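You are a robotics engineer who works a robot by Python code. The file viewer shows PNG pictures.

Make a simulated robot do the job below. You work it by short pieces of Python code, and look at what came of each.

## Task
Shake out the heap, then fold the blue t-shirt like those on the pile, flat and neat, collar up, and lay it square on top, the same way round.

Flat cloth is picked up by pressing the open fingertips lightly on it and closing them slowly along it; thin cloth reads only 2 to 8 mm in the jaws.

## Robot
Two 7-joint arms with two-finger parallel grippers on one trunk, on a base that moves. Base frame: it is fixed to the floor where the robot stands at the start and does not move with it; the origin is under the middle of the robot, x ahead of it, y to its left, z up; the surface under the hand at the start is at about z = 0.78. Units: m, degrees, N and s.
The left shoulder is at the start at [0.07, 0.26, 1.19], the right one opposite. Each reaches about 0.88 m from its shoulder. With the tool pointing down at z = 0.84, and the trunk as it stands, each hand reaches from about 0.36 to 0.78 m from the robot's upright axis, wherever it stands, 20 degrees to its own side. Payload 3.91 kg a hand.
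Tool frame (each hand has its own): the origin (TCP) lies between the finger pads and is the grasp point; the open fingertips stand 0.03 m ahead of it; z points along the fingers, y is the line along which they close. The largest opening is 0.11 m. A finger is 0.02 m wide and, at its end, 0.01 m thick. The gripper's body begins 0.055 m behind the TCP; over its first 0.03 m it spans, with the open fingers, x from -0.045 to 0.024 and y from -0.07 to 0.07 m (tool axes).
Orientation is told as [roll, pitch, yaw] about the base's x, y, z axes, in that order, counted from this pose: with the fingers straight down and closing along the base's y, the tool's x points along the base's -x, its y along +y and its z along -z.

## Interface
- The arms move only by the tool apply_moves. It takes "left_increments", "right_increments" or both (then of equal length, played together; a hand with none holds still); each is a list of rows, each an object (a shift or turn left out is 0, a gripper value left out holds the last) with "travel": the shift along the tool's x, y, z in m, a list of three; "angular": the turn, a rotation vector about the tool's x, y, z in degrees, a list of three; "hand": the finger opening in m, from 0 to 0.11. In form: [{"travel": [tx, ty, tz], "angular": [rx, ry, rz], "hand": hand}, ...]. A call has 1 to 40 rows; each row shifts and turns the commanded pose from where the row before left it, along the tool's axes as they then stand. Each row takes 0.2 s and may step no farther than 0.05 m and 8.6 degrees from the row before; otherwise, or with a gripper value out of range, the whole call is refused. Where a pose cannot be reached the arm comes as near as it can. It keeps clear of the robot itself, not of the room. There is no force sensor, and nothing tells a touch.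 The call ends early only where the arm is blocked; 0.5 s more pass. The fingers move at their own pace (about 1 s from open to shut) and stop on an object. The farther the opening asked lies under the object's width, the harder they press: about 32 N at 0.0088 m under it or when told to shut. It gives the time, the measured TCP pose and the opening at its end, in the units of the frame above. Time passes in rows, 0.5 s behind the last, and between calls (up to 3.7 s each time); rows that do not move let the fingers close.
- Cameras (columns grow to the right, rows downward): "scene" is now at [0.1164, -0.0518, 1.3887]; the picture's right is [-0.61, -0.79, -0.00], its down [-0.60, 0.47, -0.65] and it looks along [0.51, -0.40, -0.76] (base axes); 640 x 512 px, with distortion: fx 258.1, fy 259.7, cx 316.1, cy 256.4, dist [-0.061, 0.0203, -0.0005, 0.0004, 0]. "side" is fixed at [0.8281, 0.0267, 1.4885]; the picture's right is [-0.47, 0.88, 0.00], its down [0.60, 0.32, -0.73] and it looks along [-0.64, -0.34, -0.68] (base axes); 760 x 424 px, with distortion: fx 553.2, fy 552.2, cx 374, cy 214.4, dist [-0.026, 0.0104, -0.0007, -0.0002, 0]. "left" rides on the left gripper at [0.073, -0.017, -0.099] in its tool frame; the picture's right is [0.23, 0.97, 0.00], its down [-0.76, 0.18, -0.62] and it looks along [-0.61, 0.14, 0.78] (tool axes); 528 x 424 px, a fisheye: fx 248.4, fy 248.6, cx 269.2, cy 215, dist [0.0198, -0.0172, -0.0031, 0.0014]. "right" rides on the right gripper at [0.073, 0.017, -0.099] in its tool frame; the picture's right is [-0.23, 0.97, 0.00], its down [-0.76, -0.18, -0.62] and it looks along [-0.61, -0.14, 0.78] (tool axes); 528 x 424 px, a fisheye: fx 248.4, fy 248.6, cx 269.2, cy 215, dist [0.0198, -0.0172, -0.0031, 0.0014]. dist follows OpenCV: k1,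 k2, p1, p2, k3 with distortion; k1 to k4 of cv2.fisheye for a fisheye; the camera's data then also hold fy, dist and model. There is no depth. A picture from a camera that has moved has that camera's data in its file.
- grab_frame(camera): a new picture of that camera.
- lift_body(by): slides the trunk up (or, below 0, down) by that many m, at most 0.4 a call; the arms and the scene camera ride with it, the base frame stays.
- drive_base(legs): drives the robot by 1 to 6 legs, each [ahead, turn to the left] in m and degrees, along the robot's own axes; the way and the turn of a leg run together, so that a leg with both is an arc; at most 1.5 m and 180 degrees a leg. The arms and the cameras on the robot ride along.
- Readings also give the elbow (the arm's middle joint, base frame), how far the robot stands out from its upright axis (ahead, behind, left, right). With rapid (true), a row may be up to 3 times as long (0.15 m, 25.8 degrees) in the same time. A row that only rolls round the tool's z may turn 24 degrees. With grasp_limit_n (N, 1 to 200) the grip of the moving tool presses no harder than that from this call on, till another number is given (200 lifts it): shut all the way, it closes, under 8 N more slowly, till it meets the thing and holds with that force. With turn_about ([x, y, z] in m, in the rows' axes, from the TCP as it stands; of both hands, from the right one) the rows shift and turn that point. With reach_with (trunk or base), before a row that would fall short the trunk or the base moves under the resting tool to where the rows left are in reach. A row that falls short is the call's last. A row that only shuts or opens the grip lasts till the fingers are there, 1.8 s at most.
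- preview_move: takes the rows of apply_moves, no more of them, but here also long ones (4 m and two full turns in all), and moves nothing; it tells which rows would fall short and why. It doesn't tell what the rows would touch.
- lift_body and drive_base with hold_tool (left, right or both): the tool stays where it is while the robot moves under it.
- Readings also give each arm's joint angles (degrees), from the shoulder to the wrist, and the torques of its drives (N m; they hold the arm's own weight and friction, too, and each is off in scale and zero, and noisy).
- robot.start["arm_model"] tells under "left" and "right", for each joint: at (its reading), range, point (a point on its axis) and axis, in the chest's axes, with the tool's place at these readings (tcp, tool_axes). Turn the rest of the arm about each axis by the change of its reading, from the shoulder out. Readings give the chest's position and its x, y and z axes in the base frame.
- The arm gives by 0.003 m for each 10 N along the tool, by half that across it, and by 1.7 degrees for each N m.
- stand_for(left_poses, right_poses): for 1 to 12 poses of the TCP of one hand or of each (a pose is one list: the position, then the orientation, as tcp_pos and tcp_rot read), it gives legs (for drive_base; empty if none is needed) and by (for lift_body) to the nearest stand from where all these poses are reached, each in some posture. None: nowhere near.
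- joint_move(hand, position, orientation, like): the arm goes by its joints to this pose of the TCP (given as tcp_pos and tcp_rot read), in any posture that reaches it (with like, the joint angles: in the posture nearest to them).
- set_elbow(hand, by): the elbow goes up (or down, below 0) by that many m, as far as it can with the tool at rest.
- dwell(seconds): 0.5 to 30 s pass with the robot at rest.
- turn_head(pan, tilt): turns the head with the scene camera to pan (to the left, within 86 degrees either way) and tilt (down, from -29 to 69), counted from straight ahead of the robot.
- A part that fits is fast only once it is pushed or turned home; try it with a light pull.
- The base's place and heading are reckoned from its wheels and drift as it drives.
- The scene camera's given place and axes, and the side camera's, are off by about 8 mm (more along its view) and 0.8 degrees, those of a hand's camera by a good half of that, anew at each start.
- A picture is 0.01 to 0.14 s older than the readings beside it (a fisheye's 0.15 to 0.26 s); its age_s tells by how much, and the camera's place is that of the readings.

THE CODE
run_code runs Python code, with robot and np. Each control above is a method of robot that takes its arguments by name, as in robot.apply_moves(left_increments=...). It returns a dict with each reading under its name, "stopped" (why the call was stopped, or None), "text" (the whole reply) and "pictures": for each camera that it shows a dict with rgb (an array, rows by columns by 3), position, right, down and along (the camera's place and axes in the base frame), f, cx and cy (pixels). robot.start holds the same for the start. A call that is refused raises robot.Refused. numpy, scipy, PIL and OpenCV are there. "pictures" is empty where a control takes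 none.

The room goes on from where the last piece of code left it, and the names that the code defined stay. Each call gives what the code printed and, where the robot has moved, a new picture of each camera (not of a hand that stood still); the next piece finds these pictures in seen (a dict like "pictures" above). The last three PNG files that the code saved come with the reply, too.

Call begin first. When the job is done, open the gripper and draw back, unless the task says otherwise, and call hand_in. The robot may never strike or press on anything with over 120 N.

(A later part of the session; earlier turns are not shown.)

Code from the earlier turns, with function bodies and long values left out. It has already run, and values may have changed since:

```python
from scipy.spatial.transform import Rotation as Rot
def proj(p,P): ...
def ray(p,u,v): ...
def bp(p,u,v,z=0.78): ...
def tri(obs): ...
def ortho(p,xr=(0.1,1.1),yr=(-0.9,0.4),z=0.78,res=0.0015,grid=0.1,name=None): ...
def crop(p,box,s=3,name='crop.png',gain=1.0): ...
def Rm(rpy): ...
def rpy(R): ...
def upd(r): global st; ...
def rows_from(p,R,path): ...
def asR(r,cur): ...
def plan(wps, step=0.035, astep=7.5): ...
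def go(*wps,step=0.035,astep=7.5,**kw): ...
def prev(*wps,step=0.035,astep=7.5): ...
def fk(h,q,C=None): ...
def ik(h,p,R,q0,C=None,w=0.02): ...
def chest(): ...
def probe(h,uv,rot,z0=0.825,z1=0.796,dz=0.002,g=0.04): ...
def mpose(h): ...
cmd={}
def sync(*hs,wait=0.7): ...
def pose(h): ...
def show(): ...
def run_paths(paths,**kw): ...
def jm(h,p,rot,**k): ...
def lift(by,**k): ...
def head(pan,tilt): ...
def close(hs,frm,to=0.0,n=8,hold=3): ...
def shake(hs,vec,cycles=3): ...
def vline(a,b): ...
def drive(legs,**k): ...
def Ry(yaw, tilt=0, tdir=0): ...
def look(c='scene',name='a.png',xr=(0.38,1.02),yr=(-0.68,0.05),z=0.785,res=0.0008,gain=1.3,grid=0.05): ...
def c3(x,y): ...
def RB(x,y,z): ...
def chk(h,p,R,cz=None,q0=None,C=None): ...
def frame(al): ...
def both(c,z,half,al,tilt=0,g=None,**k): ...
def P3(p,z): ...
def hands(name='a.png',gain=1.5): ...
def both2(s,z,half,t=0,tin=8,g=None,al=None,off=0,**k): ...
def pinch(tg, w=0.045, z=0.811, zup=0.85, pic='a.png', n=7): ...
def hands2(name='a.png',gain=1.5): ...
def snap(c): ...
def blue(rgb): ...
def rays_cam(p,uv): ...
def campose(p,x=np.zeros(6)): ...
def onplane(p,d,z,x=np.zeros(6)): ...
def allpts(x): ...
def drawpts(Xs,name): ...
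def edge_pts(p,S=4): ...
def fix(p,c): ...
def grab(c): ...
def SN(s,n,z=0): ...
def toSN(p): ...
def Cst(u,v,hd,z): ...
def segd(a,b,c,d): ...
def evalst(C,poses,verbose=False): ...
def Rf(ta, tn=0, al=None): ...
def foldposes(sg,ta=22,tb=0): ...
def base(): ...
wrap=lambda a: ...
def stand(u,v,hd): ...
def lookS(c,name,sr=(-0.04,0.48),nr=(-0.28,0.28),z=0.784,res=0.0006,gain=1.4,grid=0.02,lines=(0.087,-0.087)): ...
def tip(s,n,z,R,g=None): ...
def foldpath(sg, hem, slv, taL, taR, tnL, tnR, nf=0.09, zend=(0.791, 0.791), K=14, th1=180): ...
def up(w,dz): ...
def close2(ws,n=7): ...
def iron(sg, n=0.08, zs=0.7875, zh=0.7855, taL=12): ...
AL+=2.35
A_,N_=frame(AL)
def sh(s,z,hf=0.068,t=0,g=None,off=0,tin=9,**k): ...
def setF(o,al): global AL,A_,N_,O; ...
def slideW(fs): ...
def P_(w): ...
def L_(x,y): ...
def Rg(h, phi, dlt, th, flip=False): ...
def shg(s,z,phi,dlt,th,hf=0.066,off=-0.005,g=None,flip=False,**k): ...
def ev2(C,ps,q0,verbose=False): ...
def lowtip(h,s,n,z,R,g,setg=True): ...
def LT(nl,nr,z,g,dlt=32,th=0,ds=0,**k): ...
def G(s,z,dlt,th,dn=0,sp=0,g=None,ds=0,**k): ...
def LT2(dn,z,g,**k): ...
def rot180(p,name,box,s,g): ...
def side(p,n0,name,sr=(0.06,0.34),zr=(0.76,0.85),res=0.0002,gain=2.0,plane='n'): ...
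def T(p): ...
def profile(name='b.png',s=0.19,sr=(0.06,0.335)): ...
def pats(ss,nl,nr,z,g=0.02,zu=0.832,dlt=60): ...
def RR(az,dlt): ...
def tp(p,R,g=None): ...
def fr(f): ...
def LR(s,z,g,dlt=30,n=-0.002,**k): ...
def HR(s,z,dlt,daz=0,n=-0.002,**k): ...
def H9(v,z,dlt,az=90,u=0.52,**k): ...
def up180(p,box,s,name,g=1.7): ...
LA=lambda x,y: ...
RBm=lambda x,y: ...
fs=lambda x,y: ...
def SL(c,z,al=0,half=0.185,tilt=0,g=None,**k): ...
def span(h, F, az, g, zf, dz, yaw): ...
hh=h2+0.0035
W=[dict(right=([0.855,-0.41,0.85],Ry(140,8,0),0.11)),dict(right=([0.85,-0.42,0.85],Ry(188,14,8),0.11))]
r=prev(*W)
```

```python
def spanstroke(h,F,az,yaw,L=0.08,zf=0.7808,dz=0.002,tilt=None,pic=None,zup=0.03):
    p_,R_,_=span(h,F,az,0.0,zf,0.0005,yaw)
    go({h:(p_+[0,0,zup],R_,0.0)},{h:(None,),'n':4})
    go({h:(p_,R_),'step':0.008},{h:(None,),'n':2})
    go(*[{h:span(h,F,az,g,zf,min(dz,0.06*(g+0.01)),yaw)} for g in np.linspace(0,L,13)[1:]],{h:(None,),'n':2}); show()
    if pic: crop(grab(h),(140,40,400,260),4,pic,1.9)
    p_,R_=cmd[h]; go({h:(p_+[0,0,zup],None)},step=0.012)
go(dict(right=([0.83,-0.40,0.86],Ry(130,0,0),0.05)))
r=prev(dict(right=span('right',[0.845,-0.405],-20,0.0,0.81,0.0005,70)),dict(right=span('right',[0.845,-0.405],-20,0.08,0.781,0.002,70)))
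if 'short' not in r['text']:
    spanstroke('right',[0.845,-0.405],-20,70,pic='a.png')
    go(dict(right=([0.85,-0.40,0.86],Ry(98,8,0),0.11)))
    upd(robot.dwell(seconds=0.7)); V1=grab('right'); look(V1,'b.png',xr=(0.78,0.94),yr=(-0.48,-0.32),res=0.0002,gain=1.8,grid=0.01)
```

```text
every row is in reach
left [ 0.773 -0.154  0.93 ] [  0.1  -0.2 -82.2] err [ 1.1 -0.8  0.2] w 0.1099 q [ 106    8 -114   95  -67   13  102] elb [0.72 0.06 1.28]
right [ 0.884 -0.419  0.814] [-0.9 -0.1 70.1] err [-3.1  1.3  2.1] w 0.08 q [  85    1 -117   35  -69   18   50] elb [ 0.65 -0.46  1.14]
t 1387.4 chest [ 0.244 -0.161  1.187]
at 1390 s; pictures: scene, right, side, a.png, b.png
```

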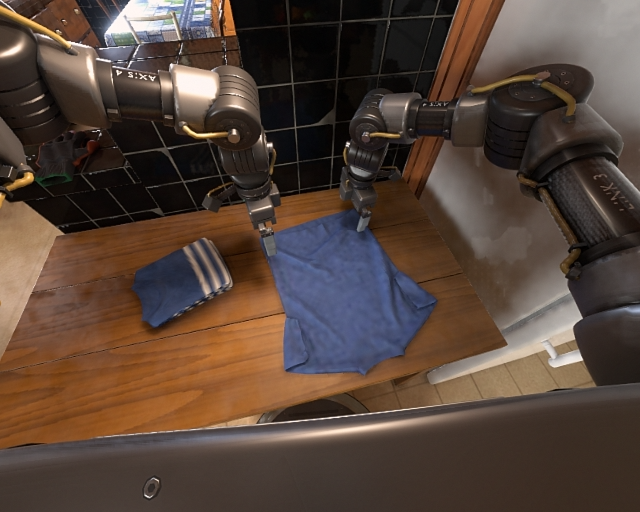

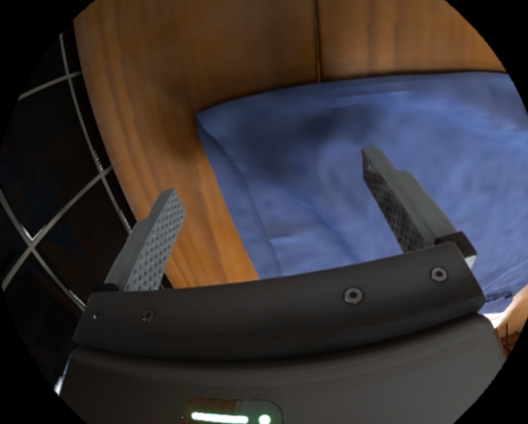

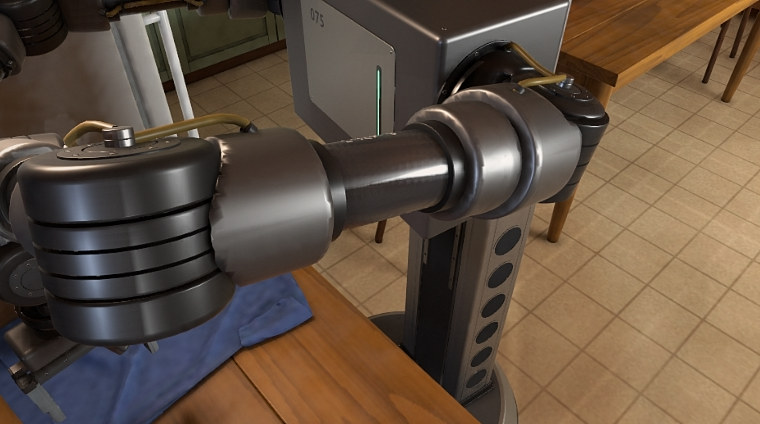

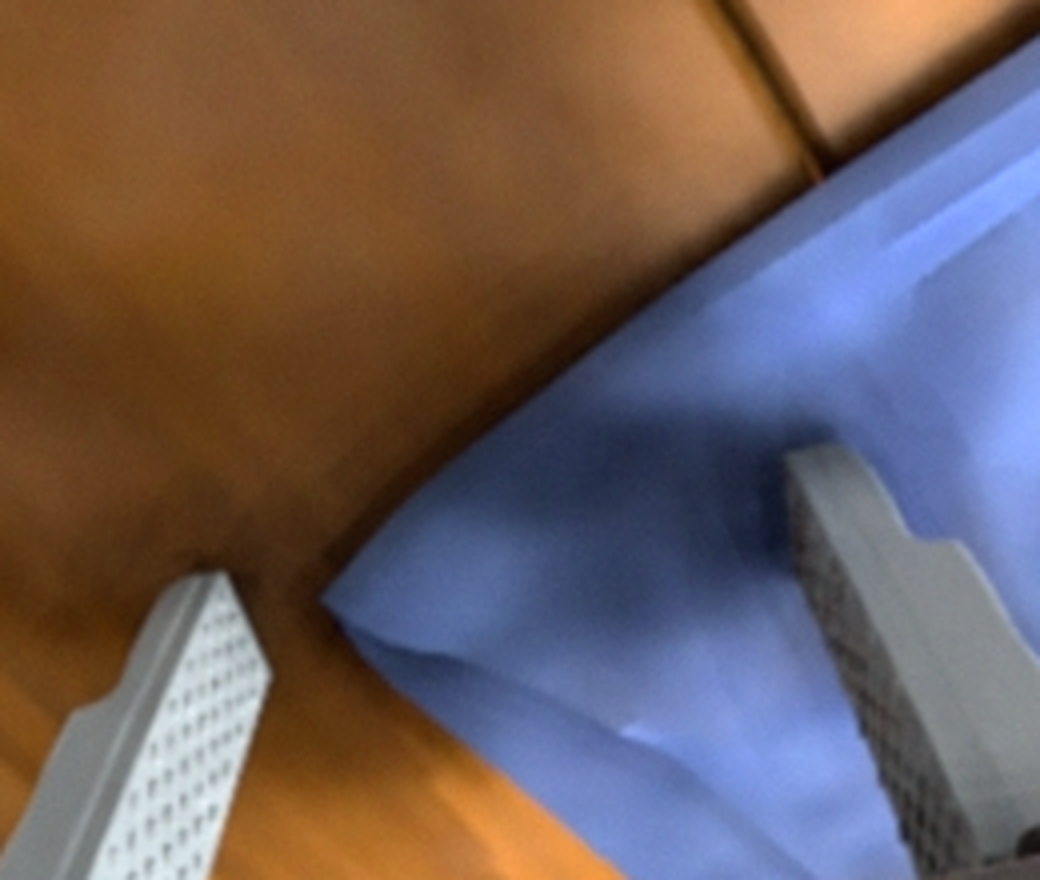

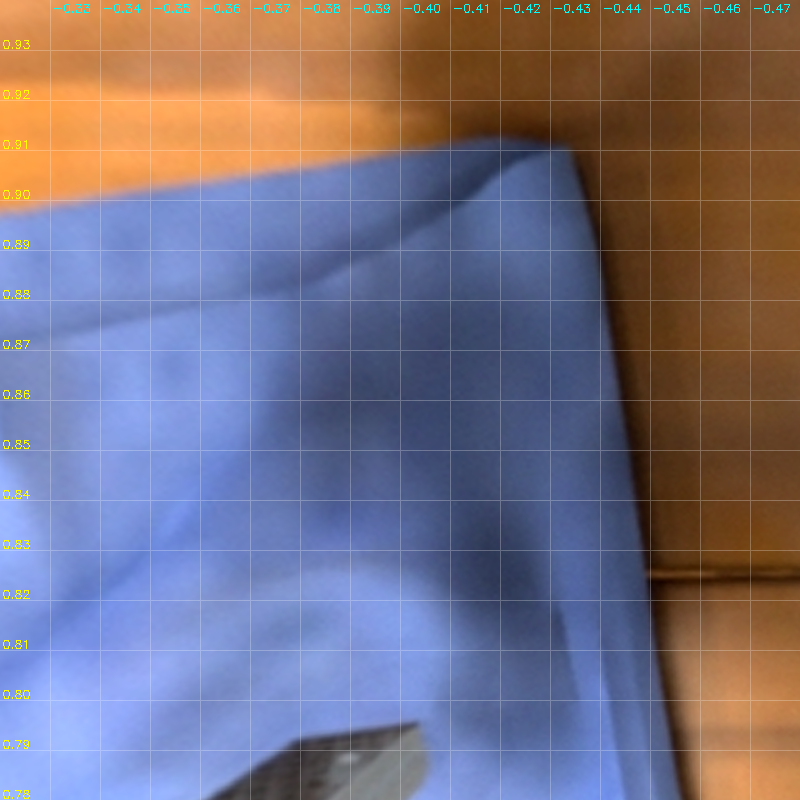

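```python
setF([0.4485,-0.354],9.8)
W=[dict(right=(SN(0.25,-0.08,0.88),Ry(140),0.06),left=(SN(0.33,0.10,0.90),Ry(-130),0.06)),
   dict(right=tip(0.135,-0.005,0.82,Rf(-4),0.06),left=tip(0.275,0.02,0.82,Rf(6),0.06)),dict(left=(None,),n=2),
   dict(right=tip(0.135,-0.005,0.7805,Rf(-4)),left=tip(0.275,0.02,0.7828,Rf(6)),step=0.01),dict(left=(None,),n=1),
   dict(left=tip(0.435,0.015,0.7828,Rf(14)),step=0.015)]
r=prev(*W)
if 'short' not in r['text']:
    go(*W[:5]); show()
    lookS('left','a.png',sr=(0.2,0.48),nr=(-0.17,0.17),res=0.0005,gain=1.7)
    go(W[5]); show()
    go(dict(left=tip(0.435,0.015,0.82,Rf(14))),dict(left=tip(0.36,0.0,0.88,Rf(10),0.11),right=tip(0.135,-0.005,0.82,Rf(-4))))
    upd(robot.dwell(seconds=0.6)); lookS('left','b.png',sr=(0.2,0.48),nr=(-0.17,0.17),res=0.0004,gain=1.7)
```

```text
left hand would fall short: row 13, 14 (row 13: the arm would meet the other arm; short by 0.011 m and 4.0 degrees; another posture of the arm reaches the last pose; with reach_with the robot looks for a place from which the rows are in reach)
right hand would fall short: row 13, 14 (row 13: the arm would meet the other arm; short by 0.01 m and 4.0 degrees; another posture of the arm reaches the last pose; with reach_with the robot looks for a place from which the rows are in reach)
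at 1390 s; pictures: scene, side
```

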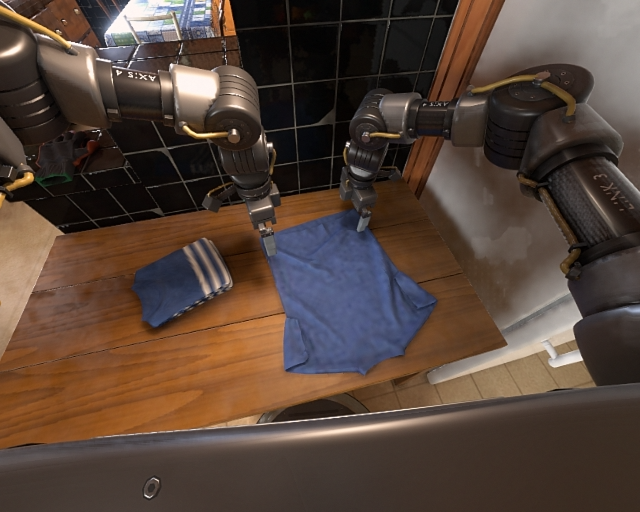

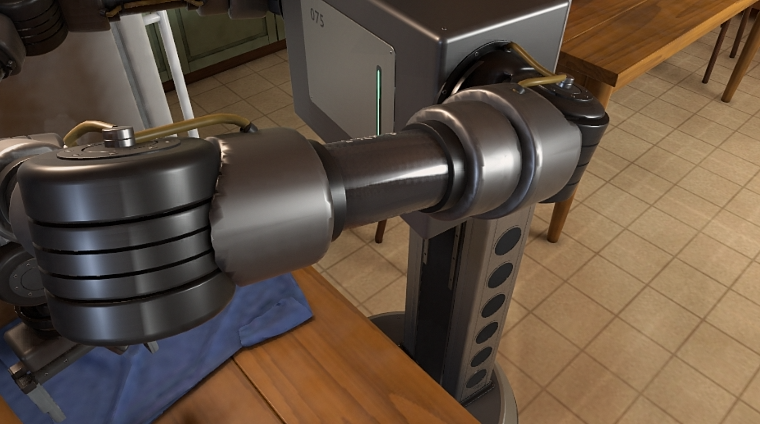

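```python
RH=Ry(AL+90,15,AL+90)
W=[dict(right=(SN(0.22,-0.08,0.88),Ry(100),0.0),left=(SN(0.33,0.10,0.90),Ry(-130),0.06)),
   dict(right=tip(0.14,-0.005,0.82,RH,0.0),left=tip(0.275,0.02,0.82,Rf(-4),0.06)),dict(left=(None,),n=2),
   dict(right=tip(0.14,-0.005,0.7825,RH),left=tip(0.275,0.02,0.7828,Rf(-4)),step=0.01),dict(left=(None,),n=1),
   dict(left=tip(0.435,0.015,0.7828,Rf(12)),step=0.015)]
r=prev(*W)
if 'short' not in r['text']:
    go(*W[:5]); show()
    lookS('left','a.png',sr=(0.2,0.48),nr=(-0.17,0.17),res=0.0005,gain=1.7)
    go(W[5]); show()
    go(dict(left=tip(0.435,0.015,0.82,Rf(12))),dict(left=tip(0.36,0.0,0.88,Rf(10),0.11),right=tip(0.14,-0.005,0.82,RH)))
    upd(robot.dwell(seconds=0.6)); lookS('left','b.png',sr=(0.2,0.48),nr=(-0.17,0.17),res=0.0004,gain=1.7)
```

```text
every row is in reach
left [ 0.715 -0.287  0.814] [   0.1   -4.  -170.5] err [-3.   0.2  1.3] w 0.0599 q [  93  -14 -122   75  -58   15   19] elb [ 0.69 -0.08  1.19]
right [ 0.587 -0.343  0.813] [ -0.1 -14.9  99.9] err [-1.3 -0.5  1.6] w 0.0 q [  84   29 -110  125  -60  -14   73] elb [ 0.59 -0.63  1.14]
t 1394.6 chest [ 0.244 -0.162  1.185]
left [ 0.866 -0.265  0.814] [  -0.2   11.6 -170.4] err [-2.7  1.1  1.9] w 0.0599 q [  87  -18 -126   43  -62   11   -6] elb [ 0.68 -0.1   1.16]
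right [ 0.587 -0.343  0.813] [ -0.2 -14.9  99.9] err [-1.3 -0.3  1.6] w 0.0 q [  83   29 -110  124  -59  -14   72] elb [ 0.59 -0.63  1.14]
t 1397.2 chest [ 0.243 -0.162  1.193]
at 1399 s; pictures: scene, right, left, side, a.png, b.png
```

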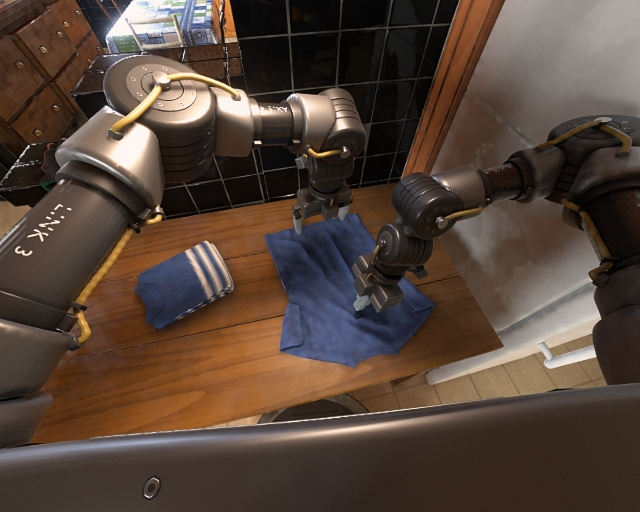

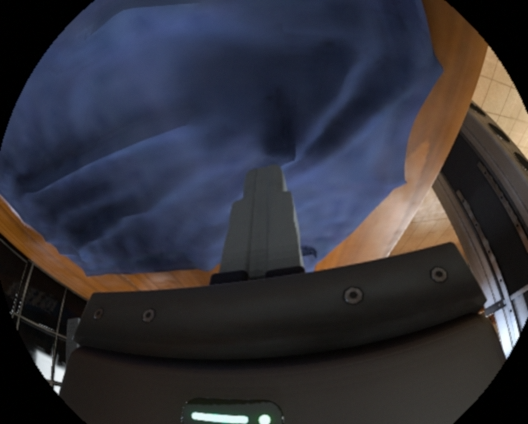

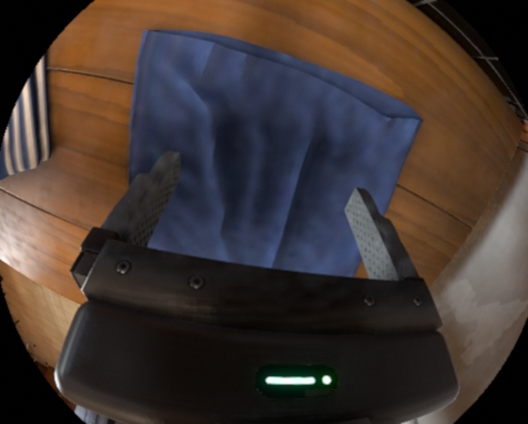

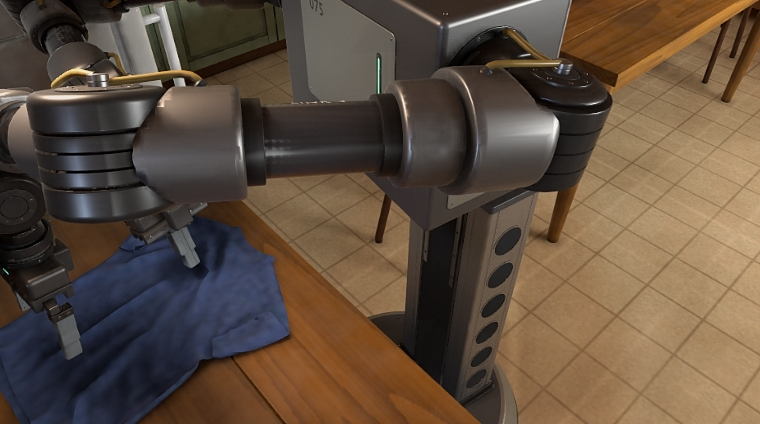

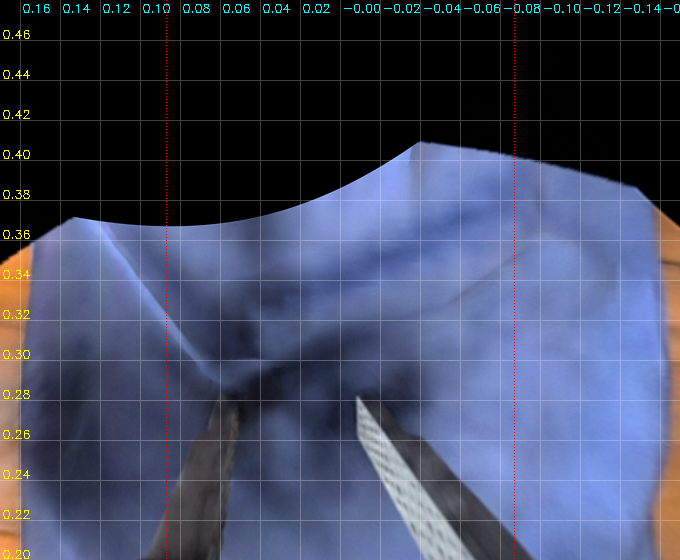

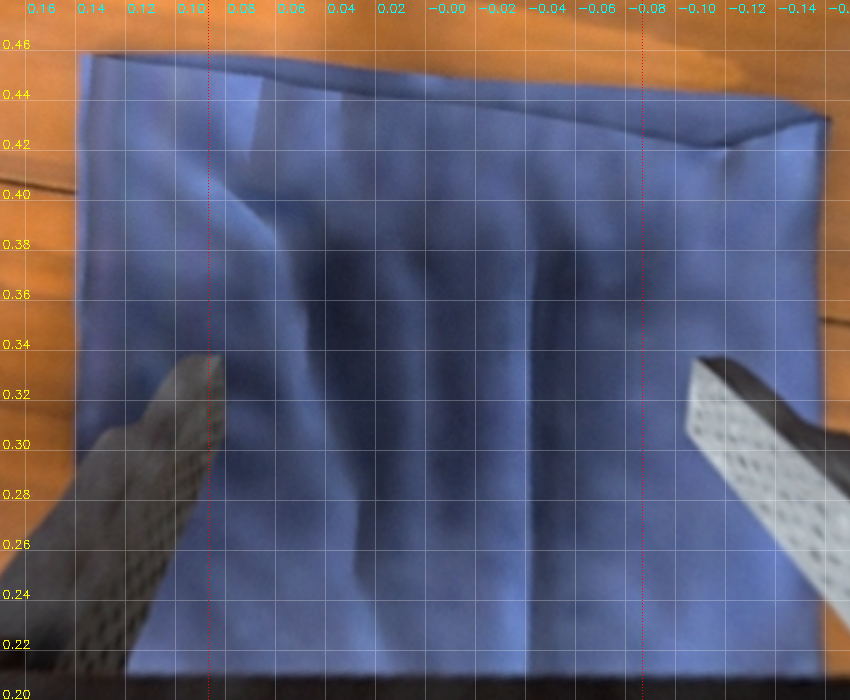

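```python
go(dict(left=(SN(0.36,0.12,0.92),Ry(-130),0.07),right=(SN(0.25,-0.10,0.90),Ry(100),0.07)),dict(left=(SN(0.40,0.20,1.0),Ry(-85),0.07),right=(SN(0.42,-0.16,1.0),Ry(100),0.07)))
upd(robot.dwell(seconds=0.6)); show()
lookS('scene','a.png',sr=(-0.04,0.5),nr=(-0.28,0.28),gain=1.5);
```

```text
left [ 0.811 -0.09   0.998] [  0.   -0.2 -85.5] err [ 2.1 -1.3 -1.7] w 0.0697 q [ 112   17 -115   94  -70   20   88] elb [0.7  0.12 1.33]
right [ 0.889 -0.438  1.   ] [  0.1  -0.  100. ] err [-0.6  1.9  0.1] w 0.0701 q [ 106    3 -128   45  -75   37   24] elb [ 0.65 -0.47  1.28]
t 1403.3 chest [ 0.244 -0.162  1.193]
at 1403 s; pictures: scene, right, left, side, a.png
```

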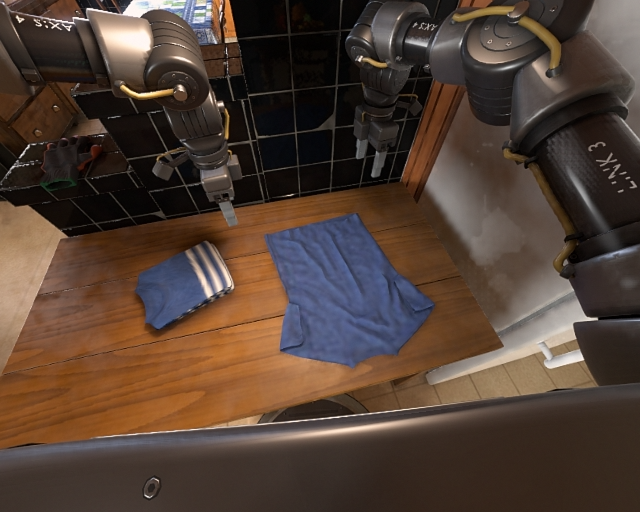

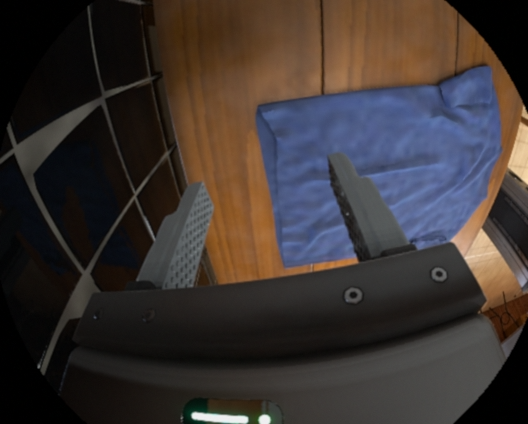

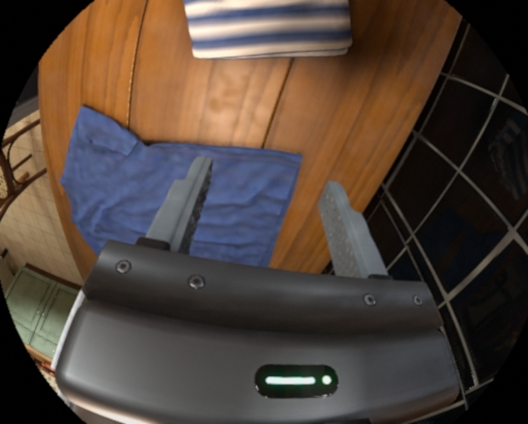

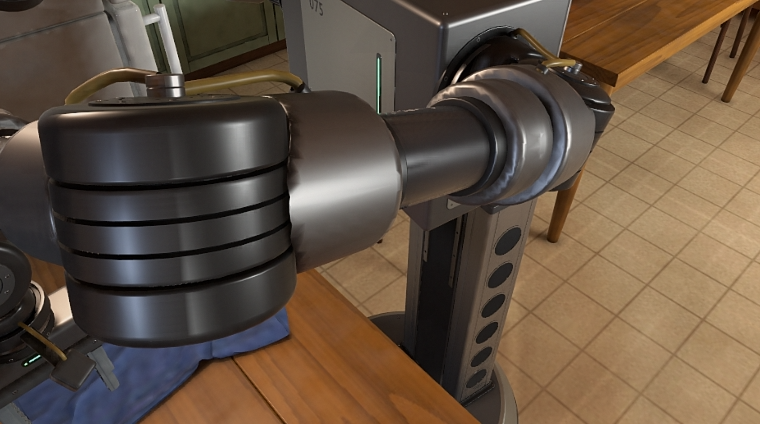

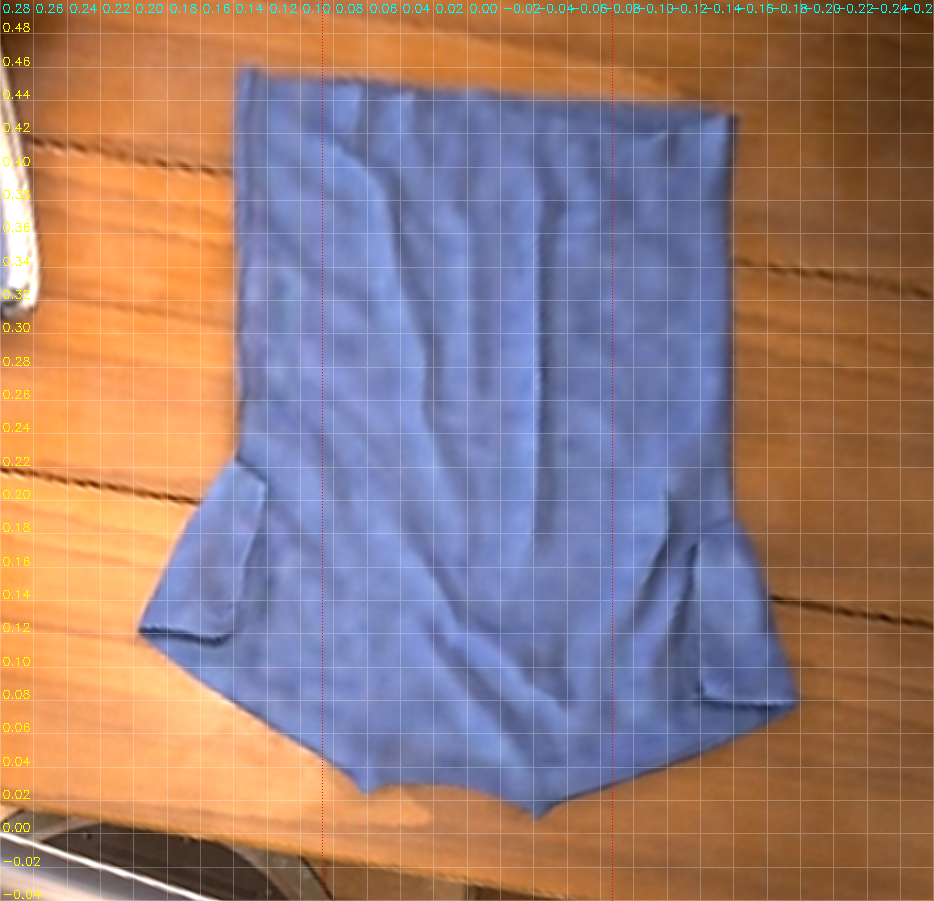

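```python
o=SN(0.018,0.024); setF(o,4.8)
def LR(s,nl,nr,z,g=None,tin=10,sr=None,t=0,**k):
    Rt=Rot.from_rotvec(-N_*np.radians(t)).as_matrix()
    return dict(left=tip(s,nl,z,Rt@Ry(AL-90,tin,AL-90),g),right=tip(s if sr is None else sr,nr,z,Rt@Ry(AL+90,tin,AL+90),g),**k)
def outstroke(s,z=0.7845,g=0.05,n0=0.055,n1=0.17,t=0):
    W=[LR(s,n0,-n0,0.815,g,t=t),dict(left=(None,),n=2),LR(s,n0,-n0,z,t=t,step=0.01),dict(left=(None,),n=1),LR(s,n1,-n1,z,tin=3,t=t,step=0.012),LR(s,n1,-n1,0.815,tin=3,t=t,step=0.02)]
    return W
W=[LR(0.37,0.12,-0.12,0.86,0.05)]+outstroke(0.37)
r=prev(*W)
if 'short' not in r['text']:
    go(*W[:5]); show(); go(*W[5:]); go(*outstroke(0.26))
    go(dict(left=(SN(0.38,0.18,1.0),Ry(-85),0.07),right=(SN(0.38,-0.16,1.0),Ry(100),0.07)))
    upd(robot.dwell(seconds=0.6)); lookS('scene','a.png',sr=(-0.04,0.5),nr=(-0.28,0.28),gain=1.5);
```

```text
every row is in reach
left [ 0.825 -0.236  0.814] [  0.1  -9.8 -85.4] err [-1.1  0.3  0.4] w 0.0499 q [  89   -1 -117   66  -54   11   84] elb [0.72 0.   1.17]
right [ 0.834 -0.356  0.814] [-0.2 -9.8 95. ] err [-2.   0.3  0.1] w 0.0502 q [  87   10 -113   63  -61   15   44] elb [ 0.65 -0.51  1.16]
t 1407.2 chest [ 0.243 -0.162  1.193]
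at 1418 s; pictures: scene, right, left, side, a.png
```

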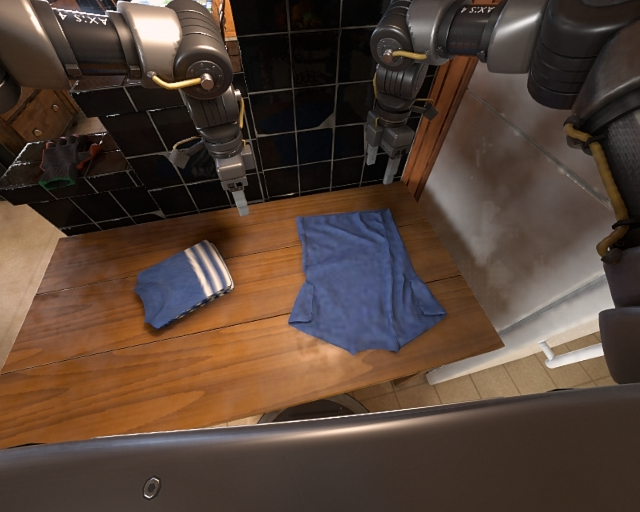

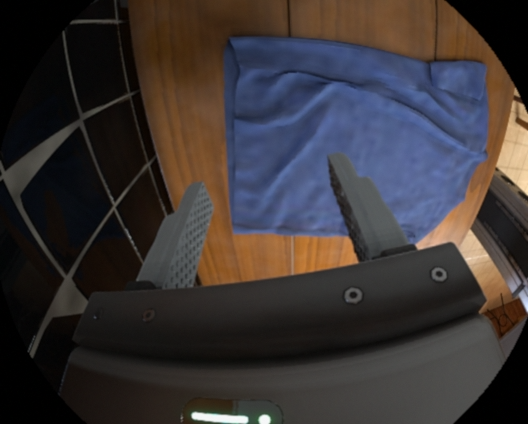

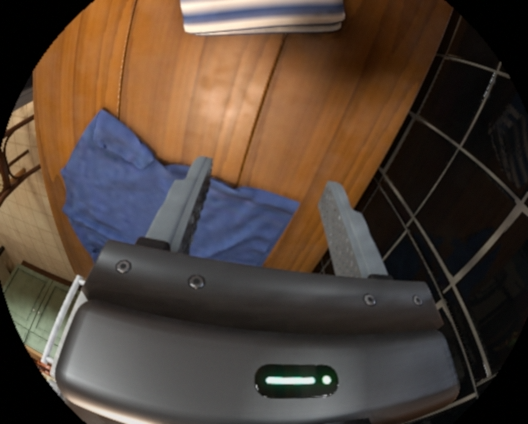

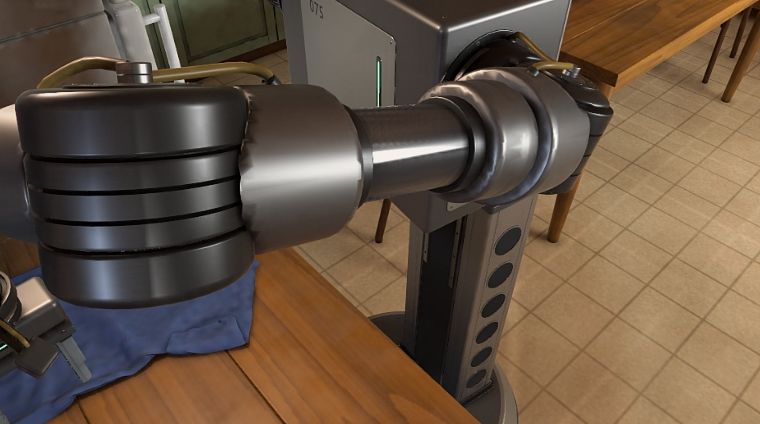

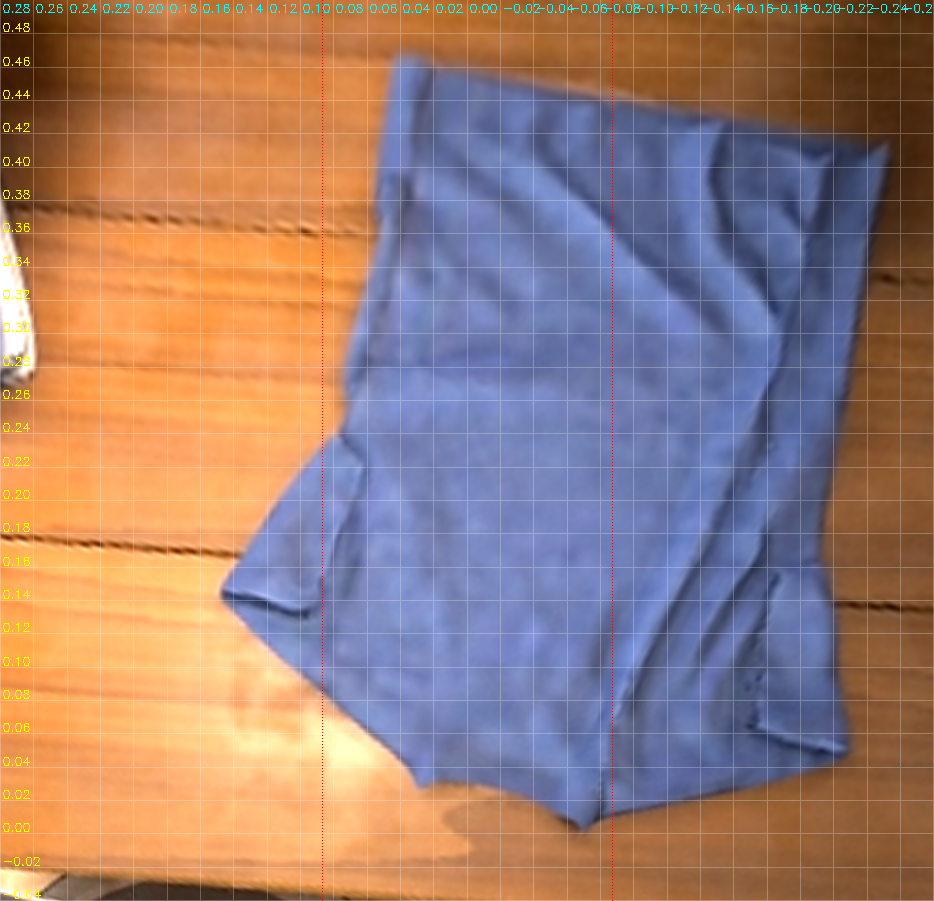

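```python
print(SN(0.465,0.062),SN(0.413,-0.233))
lift(1.16-chest()[0][2])
W=[dict(left=([0.885,-0.235,0.87],Ry(-95,12,-20),0.11),right=([0.86,-0.50,0.87],Ry(85,10,-5),0.11))]
r=prev(*W)
if 'short' not in r['text']:
    go(*W); upd(robot.dwell(seconds=0.7)); show()
    PL=look('left','a.png',xr=(0.80,0.96),yr=(-0.32,-0.16),res=0.0002,gain=1.7,grid=0.01)
    PR=look('right','b.png',xr=(0.78,0.94),yr=(-0.58,-0.42),res=0.0002,gain=1.8,grid=0.01)
```

```text
[ 0.92  -0.227  0.   ] [ 0.893 -0.525  0.   ]
every row is in reach
left [ 0.885 -0.235  0.87 ] [ 11.4  -3.  -95.2] err [-0.3  0.4 -0.2] w 0.1099 q [  99   -6 -121   62  -59   12   75] elb [ 0.71 -0.03  1.21]
right [ 0.859 -0.502  0.869] [-10.2  -0.1  85.2] err [-1.5 -2.  -0.9] w 0.11 q [  99   24 -117   74  -62    7   49] elb [ 0.61 -0.61  1.2 ]
t 1421.7 chest [ 0.245 -0.162  1.161]
at 1422 s; pictures: scene, right, left, side, a.png, b.png
```

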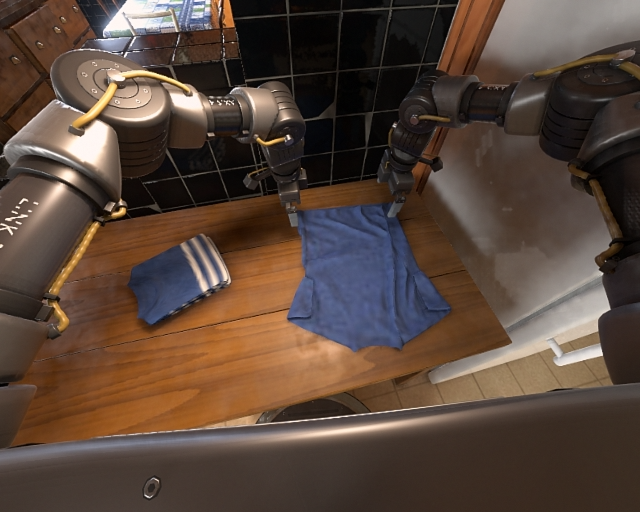

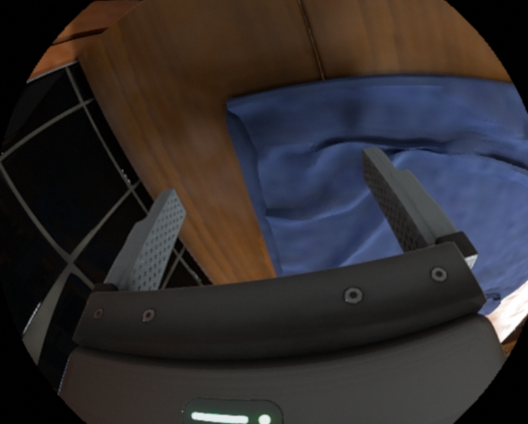

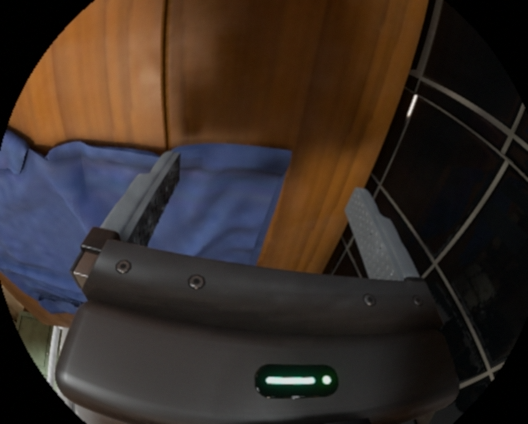

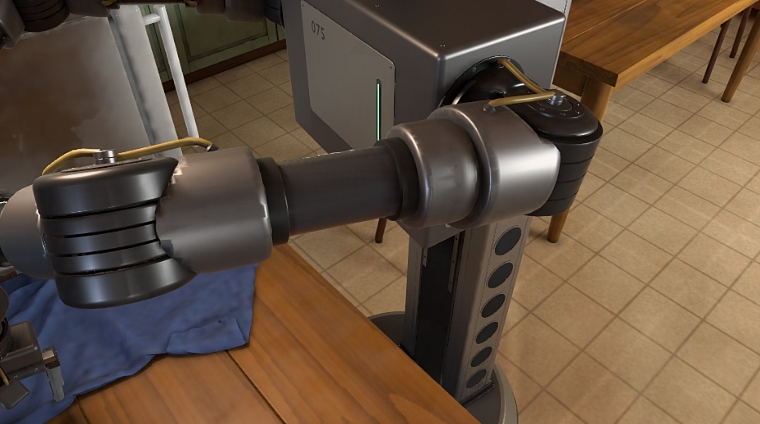

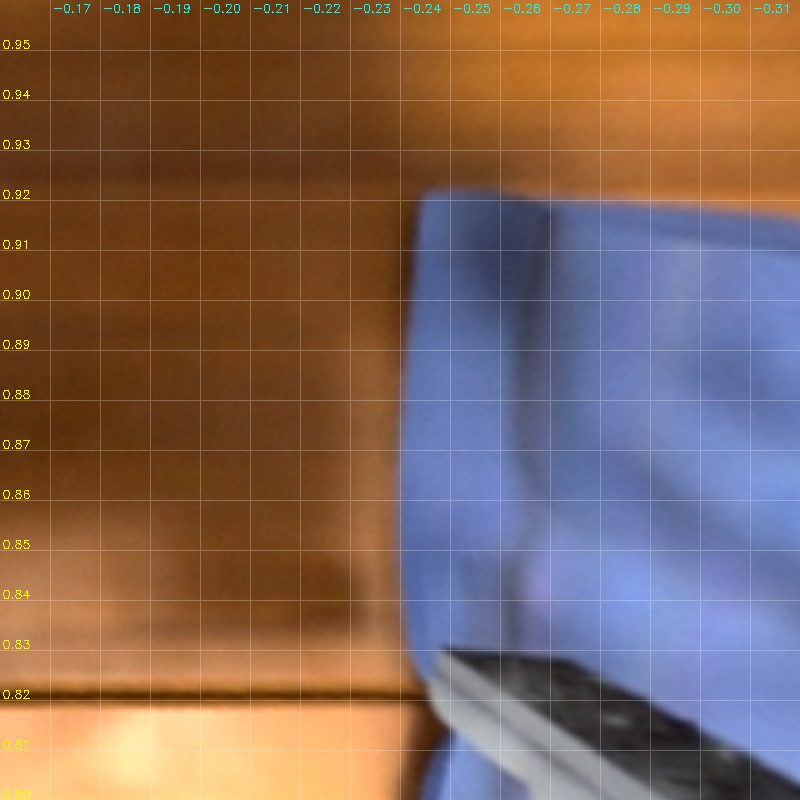

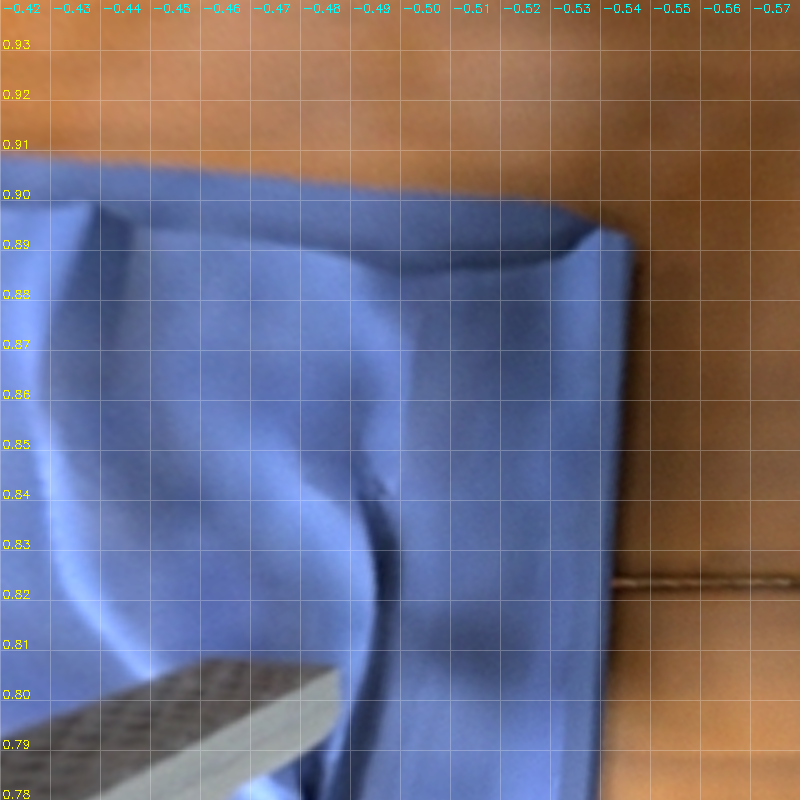

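```python
RH=Ry(85,10,-5); RLs=Ry(-95,14,-40)
def tq(u,v,z,R,g=None): return tp([u,v,z],R,g)
W=[dict(right=tq(0.865,-0.532,0.81,RH,0.02),left=tq(0.885,-0.37,0.82,Ry(-95,16,-50),0.02)),dict(left=(None,),n=4),
   dict(right=tq(0.865,-0.532,0.7805,RH),left=tq(0.885,-0.37,0.7838,Ry(-95,16,-50)),step=0.009),dict(left=(None,),n=1),
   dict(left=tq(0.897,-0.21,0.7838,Ry(-95,12,-30)),step=0.012)]
r=prev(*W)
if 'short' not in r['text']:
    go(*W[:4]); show(); go(W[4]); show()
    go(dict(left=tq(0.897,-0.21,0.81,Ry(-95,12,-30))),dict(left=([0.885,-0.235,0.87],Ry(-95,12,-20),0.11)))
    upd(robot.dwell(seconds=0.7))
    PL=look('left','a.png',xr=(0.80,0.96),yr=(-0.32,-0.16),res=0.0002,gain=1.7,grid=0.01)
    look('scene','b.png',xr=(0.66,0.96),yr=(-0.58,-0.18),res=0.0004,gain=1.5)
```

```text
left hand would fall short: row 4, 12 (row 4: joint 2 at its end (1 is at the shoulder); short by 0.004 m and 0.0 degrees; another posture of the arm reaches the last pose; with reach_with the robot looks for a place from which the rows are in reach)
at 1422 s; pictures: scene, side
```

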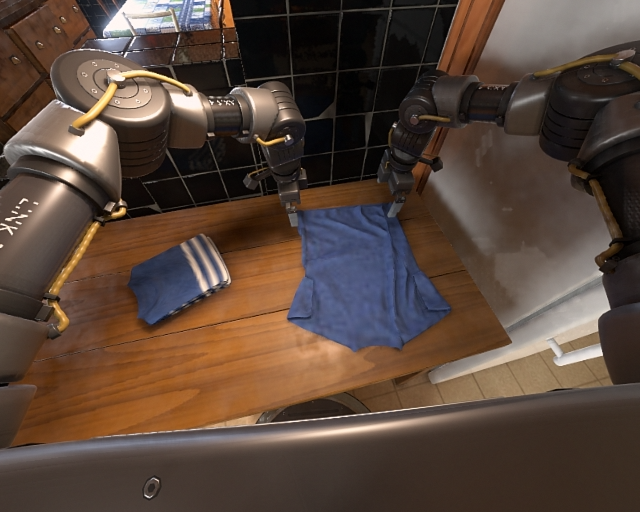

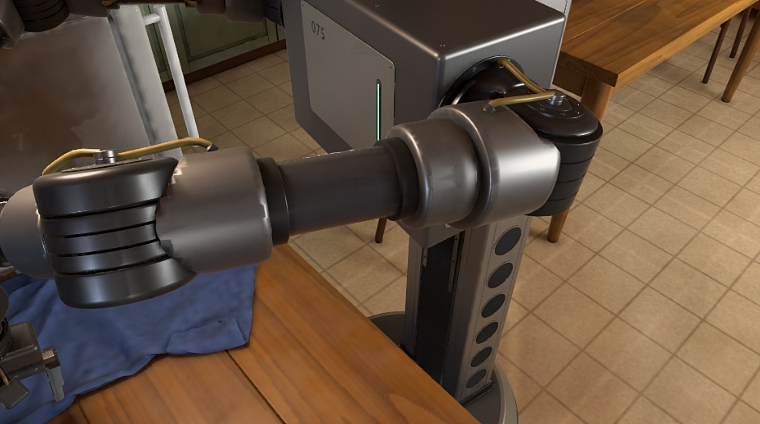

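```python
RL1=Ry(-95,20,-50); RL2=Ry(-95,14,-30)
W=[dict(right=tq(0.865,-0.532,0.81,RH,0.0),left=tq(0.885,-0.325,0.82,RL1,0.0)),dict(left=(None,),n=5),
   dict(right=tq(0.865,-0.532,0.781,RH),left=tq(0.885,-0.325,0.786,RL1),step=0.009),dict(left=(None,),n=1),
   dict(left=tq(0.897,-0.21,0.785,RL2),step=0.012)]
r=prev(*W)
if 'short' not in r['text']:
    go(*W[:4]); show(); go(W[4]); show()
    go(dict(left=tq(0.897,-0.21,0.81,RL2)),dict(left=([0.885,-0.235,0.87],Ry(-95,12,-20),0.11)))
    upd(robot.dwell(seconds=0.7))
    PL=look('left','a.png',xr=(0.80,0.96),yr=(-0.32,-0.16),res=0.0002,gain=1.7,grid=0.01)
    look('scene','b.png',xr=(0.66,0.96),yr=(-0.58,-0.18),res=0.0004,gain=1.5)
```

```text
every row is in reach
left [ 0.875 -0.318  0.815] [ 14.1 -14.1 -96.9] err [-3.  -0.5  0.9] w 0.0 q [  89  -11 -120   53  -47    8   74] elb [ 0.7  -0.06  1.15]
right [ 0.86  -0.533  0.814] [-10.2   0.   84.8] err [ 0.4 -1.2  3.8] w 0.0002 q [  93   25 -120   68  -57    6   44] elb [ 0.61 -0.61  1.17]
t 1424.5 chest [ 0.243 -0.161  1.167]
left [ 0.887 -0.207  0.814] [ 12.6  -6.2 -95.8] err [-3.4 -0.3  0.3] w 0.0 q [  95    0 -123   67  -51    6   74] elb [0.72 0.01 1.17]
right [ 0.859 -0.532  0.812] [-10.   -0.2  84.8] err [-1.  -0.2  1.7] w 0.0002 q [  94   25 -119   69  -58    6   44] elb [ 0.61 -0.61  1.16]
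t 1427.6 chest [ 0.244 -0.161  1.157]
at 1430 s; pictures: scene, right, left, side, a.png, b.png
```

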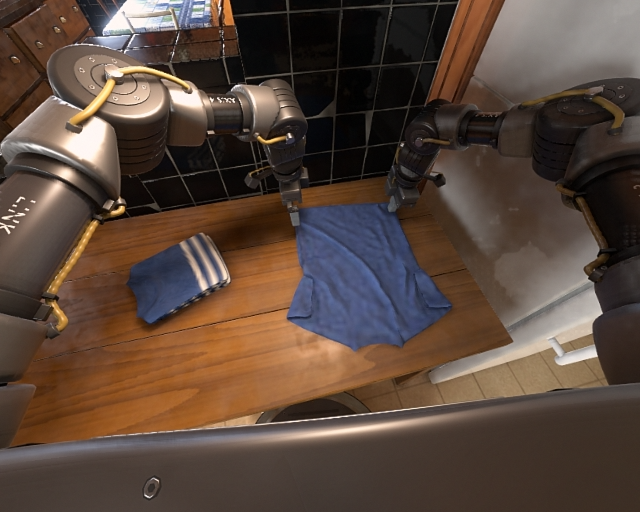

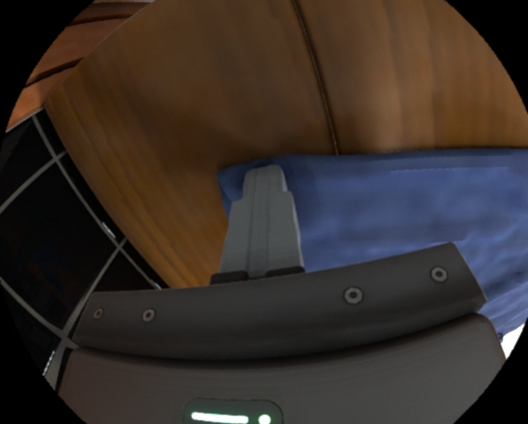

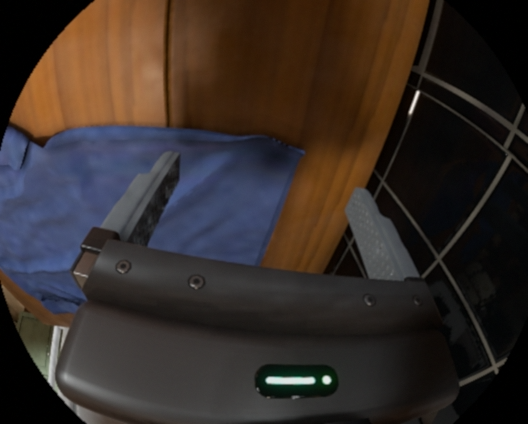

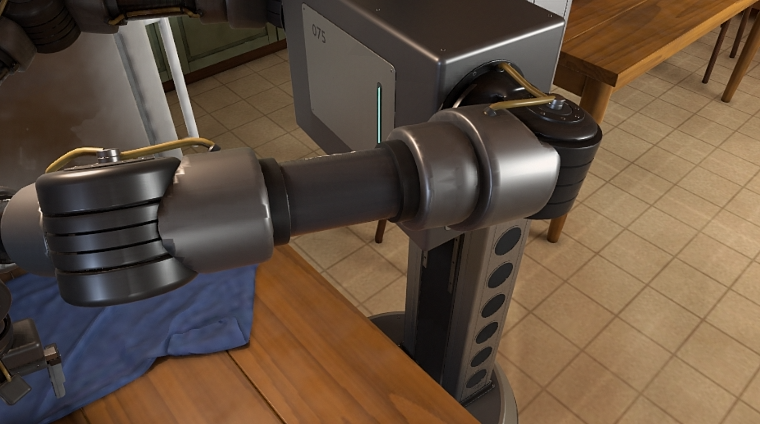

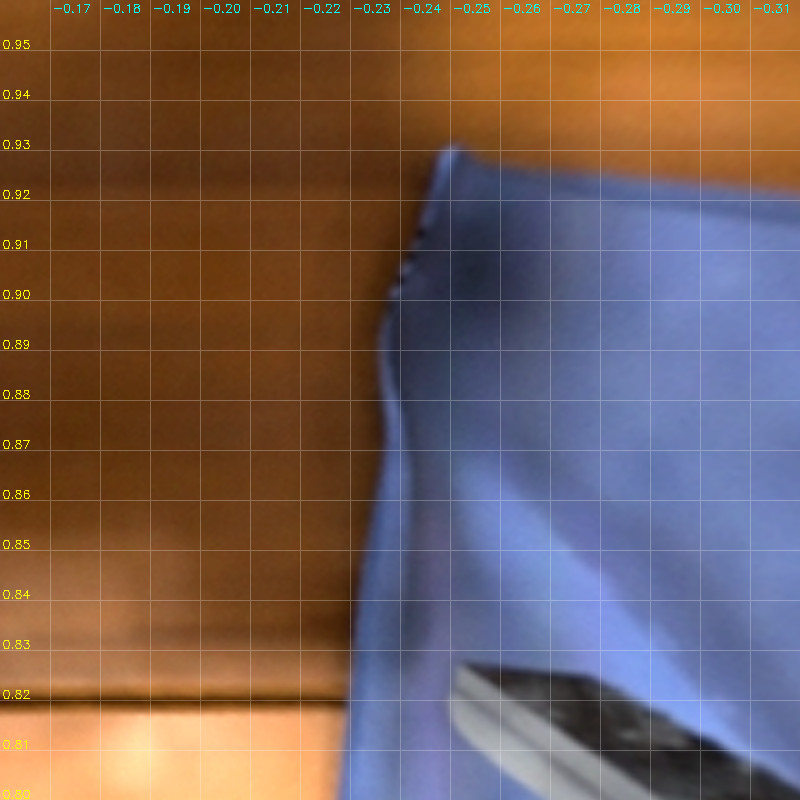

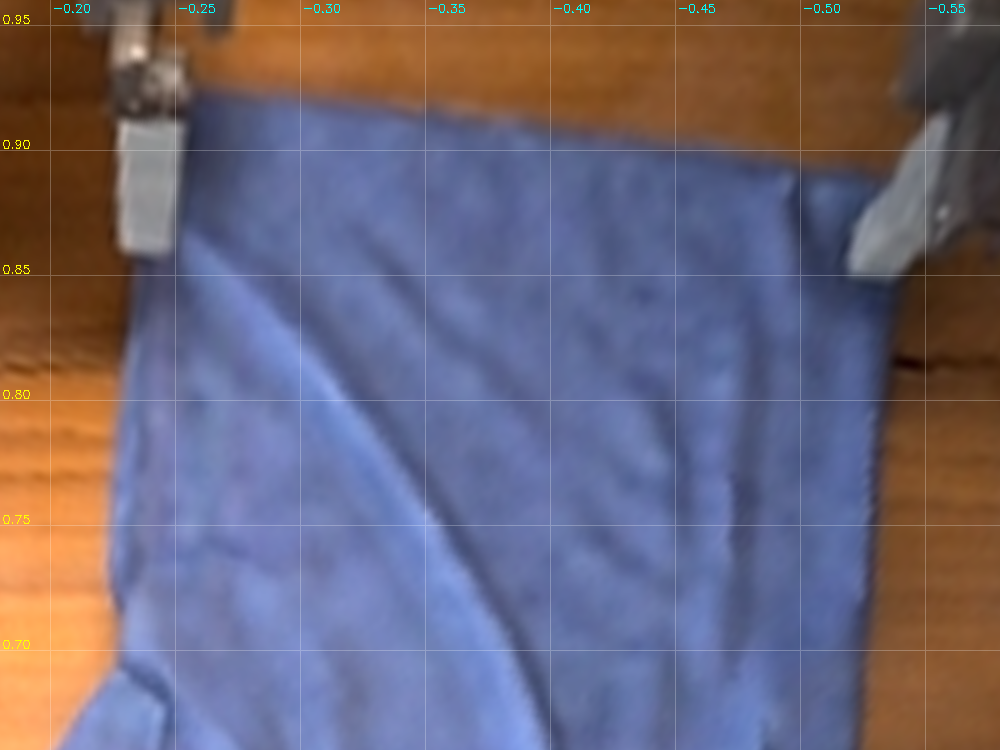

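```python
go(dict(right=tq(0.865,-0.532,0.81,RH)),dict(right=([0.86,-0.51,0.86],Ry(83,5,-5),0.11)),step=0.02)
upd(robot.dwell(seconds=0.6)); PR=look('right','b.png',xr=(0.78,0.94),yr=(-0.58,-0.42),res=0.0002,gain=1.8,grid=0.01)
for tl in (0,8):
    RLp=Ry(-100,tl,-100); RRp=Ry(83,0,0)
    prev(dict(left=tq(0.907,-0.258,0.81,RLp,0.042),right=tq(0.872,-0.531,0.81,RRp,0.042)),dict(left=tq(0.907,-0.258,0.781,RLp),right=tq(0.872,-0.531,0.781,RRp)))
```

```text
left hand would fall short: row 2, 3 (row 2: joint 2, 3 at its end (1 is at the shoulder); short by 0.007 m and 2.0 degrees; another posture of the arm reaches the last pose; with reach_with the robot looks for a place from which the rows are in reach)
every row is in reach
at 1432 s; pictures: scene, right, side, b.png
```

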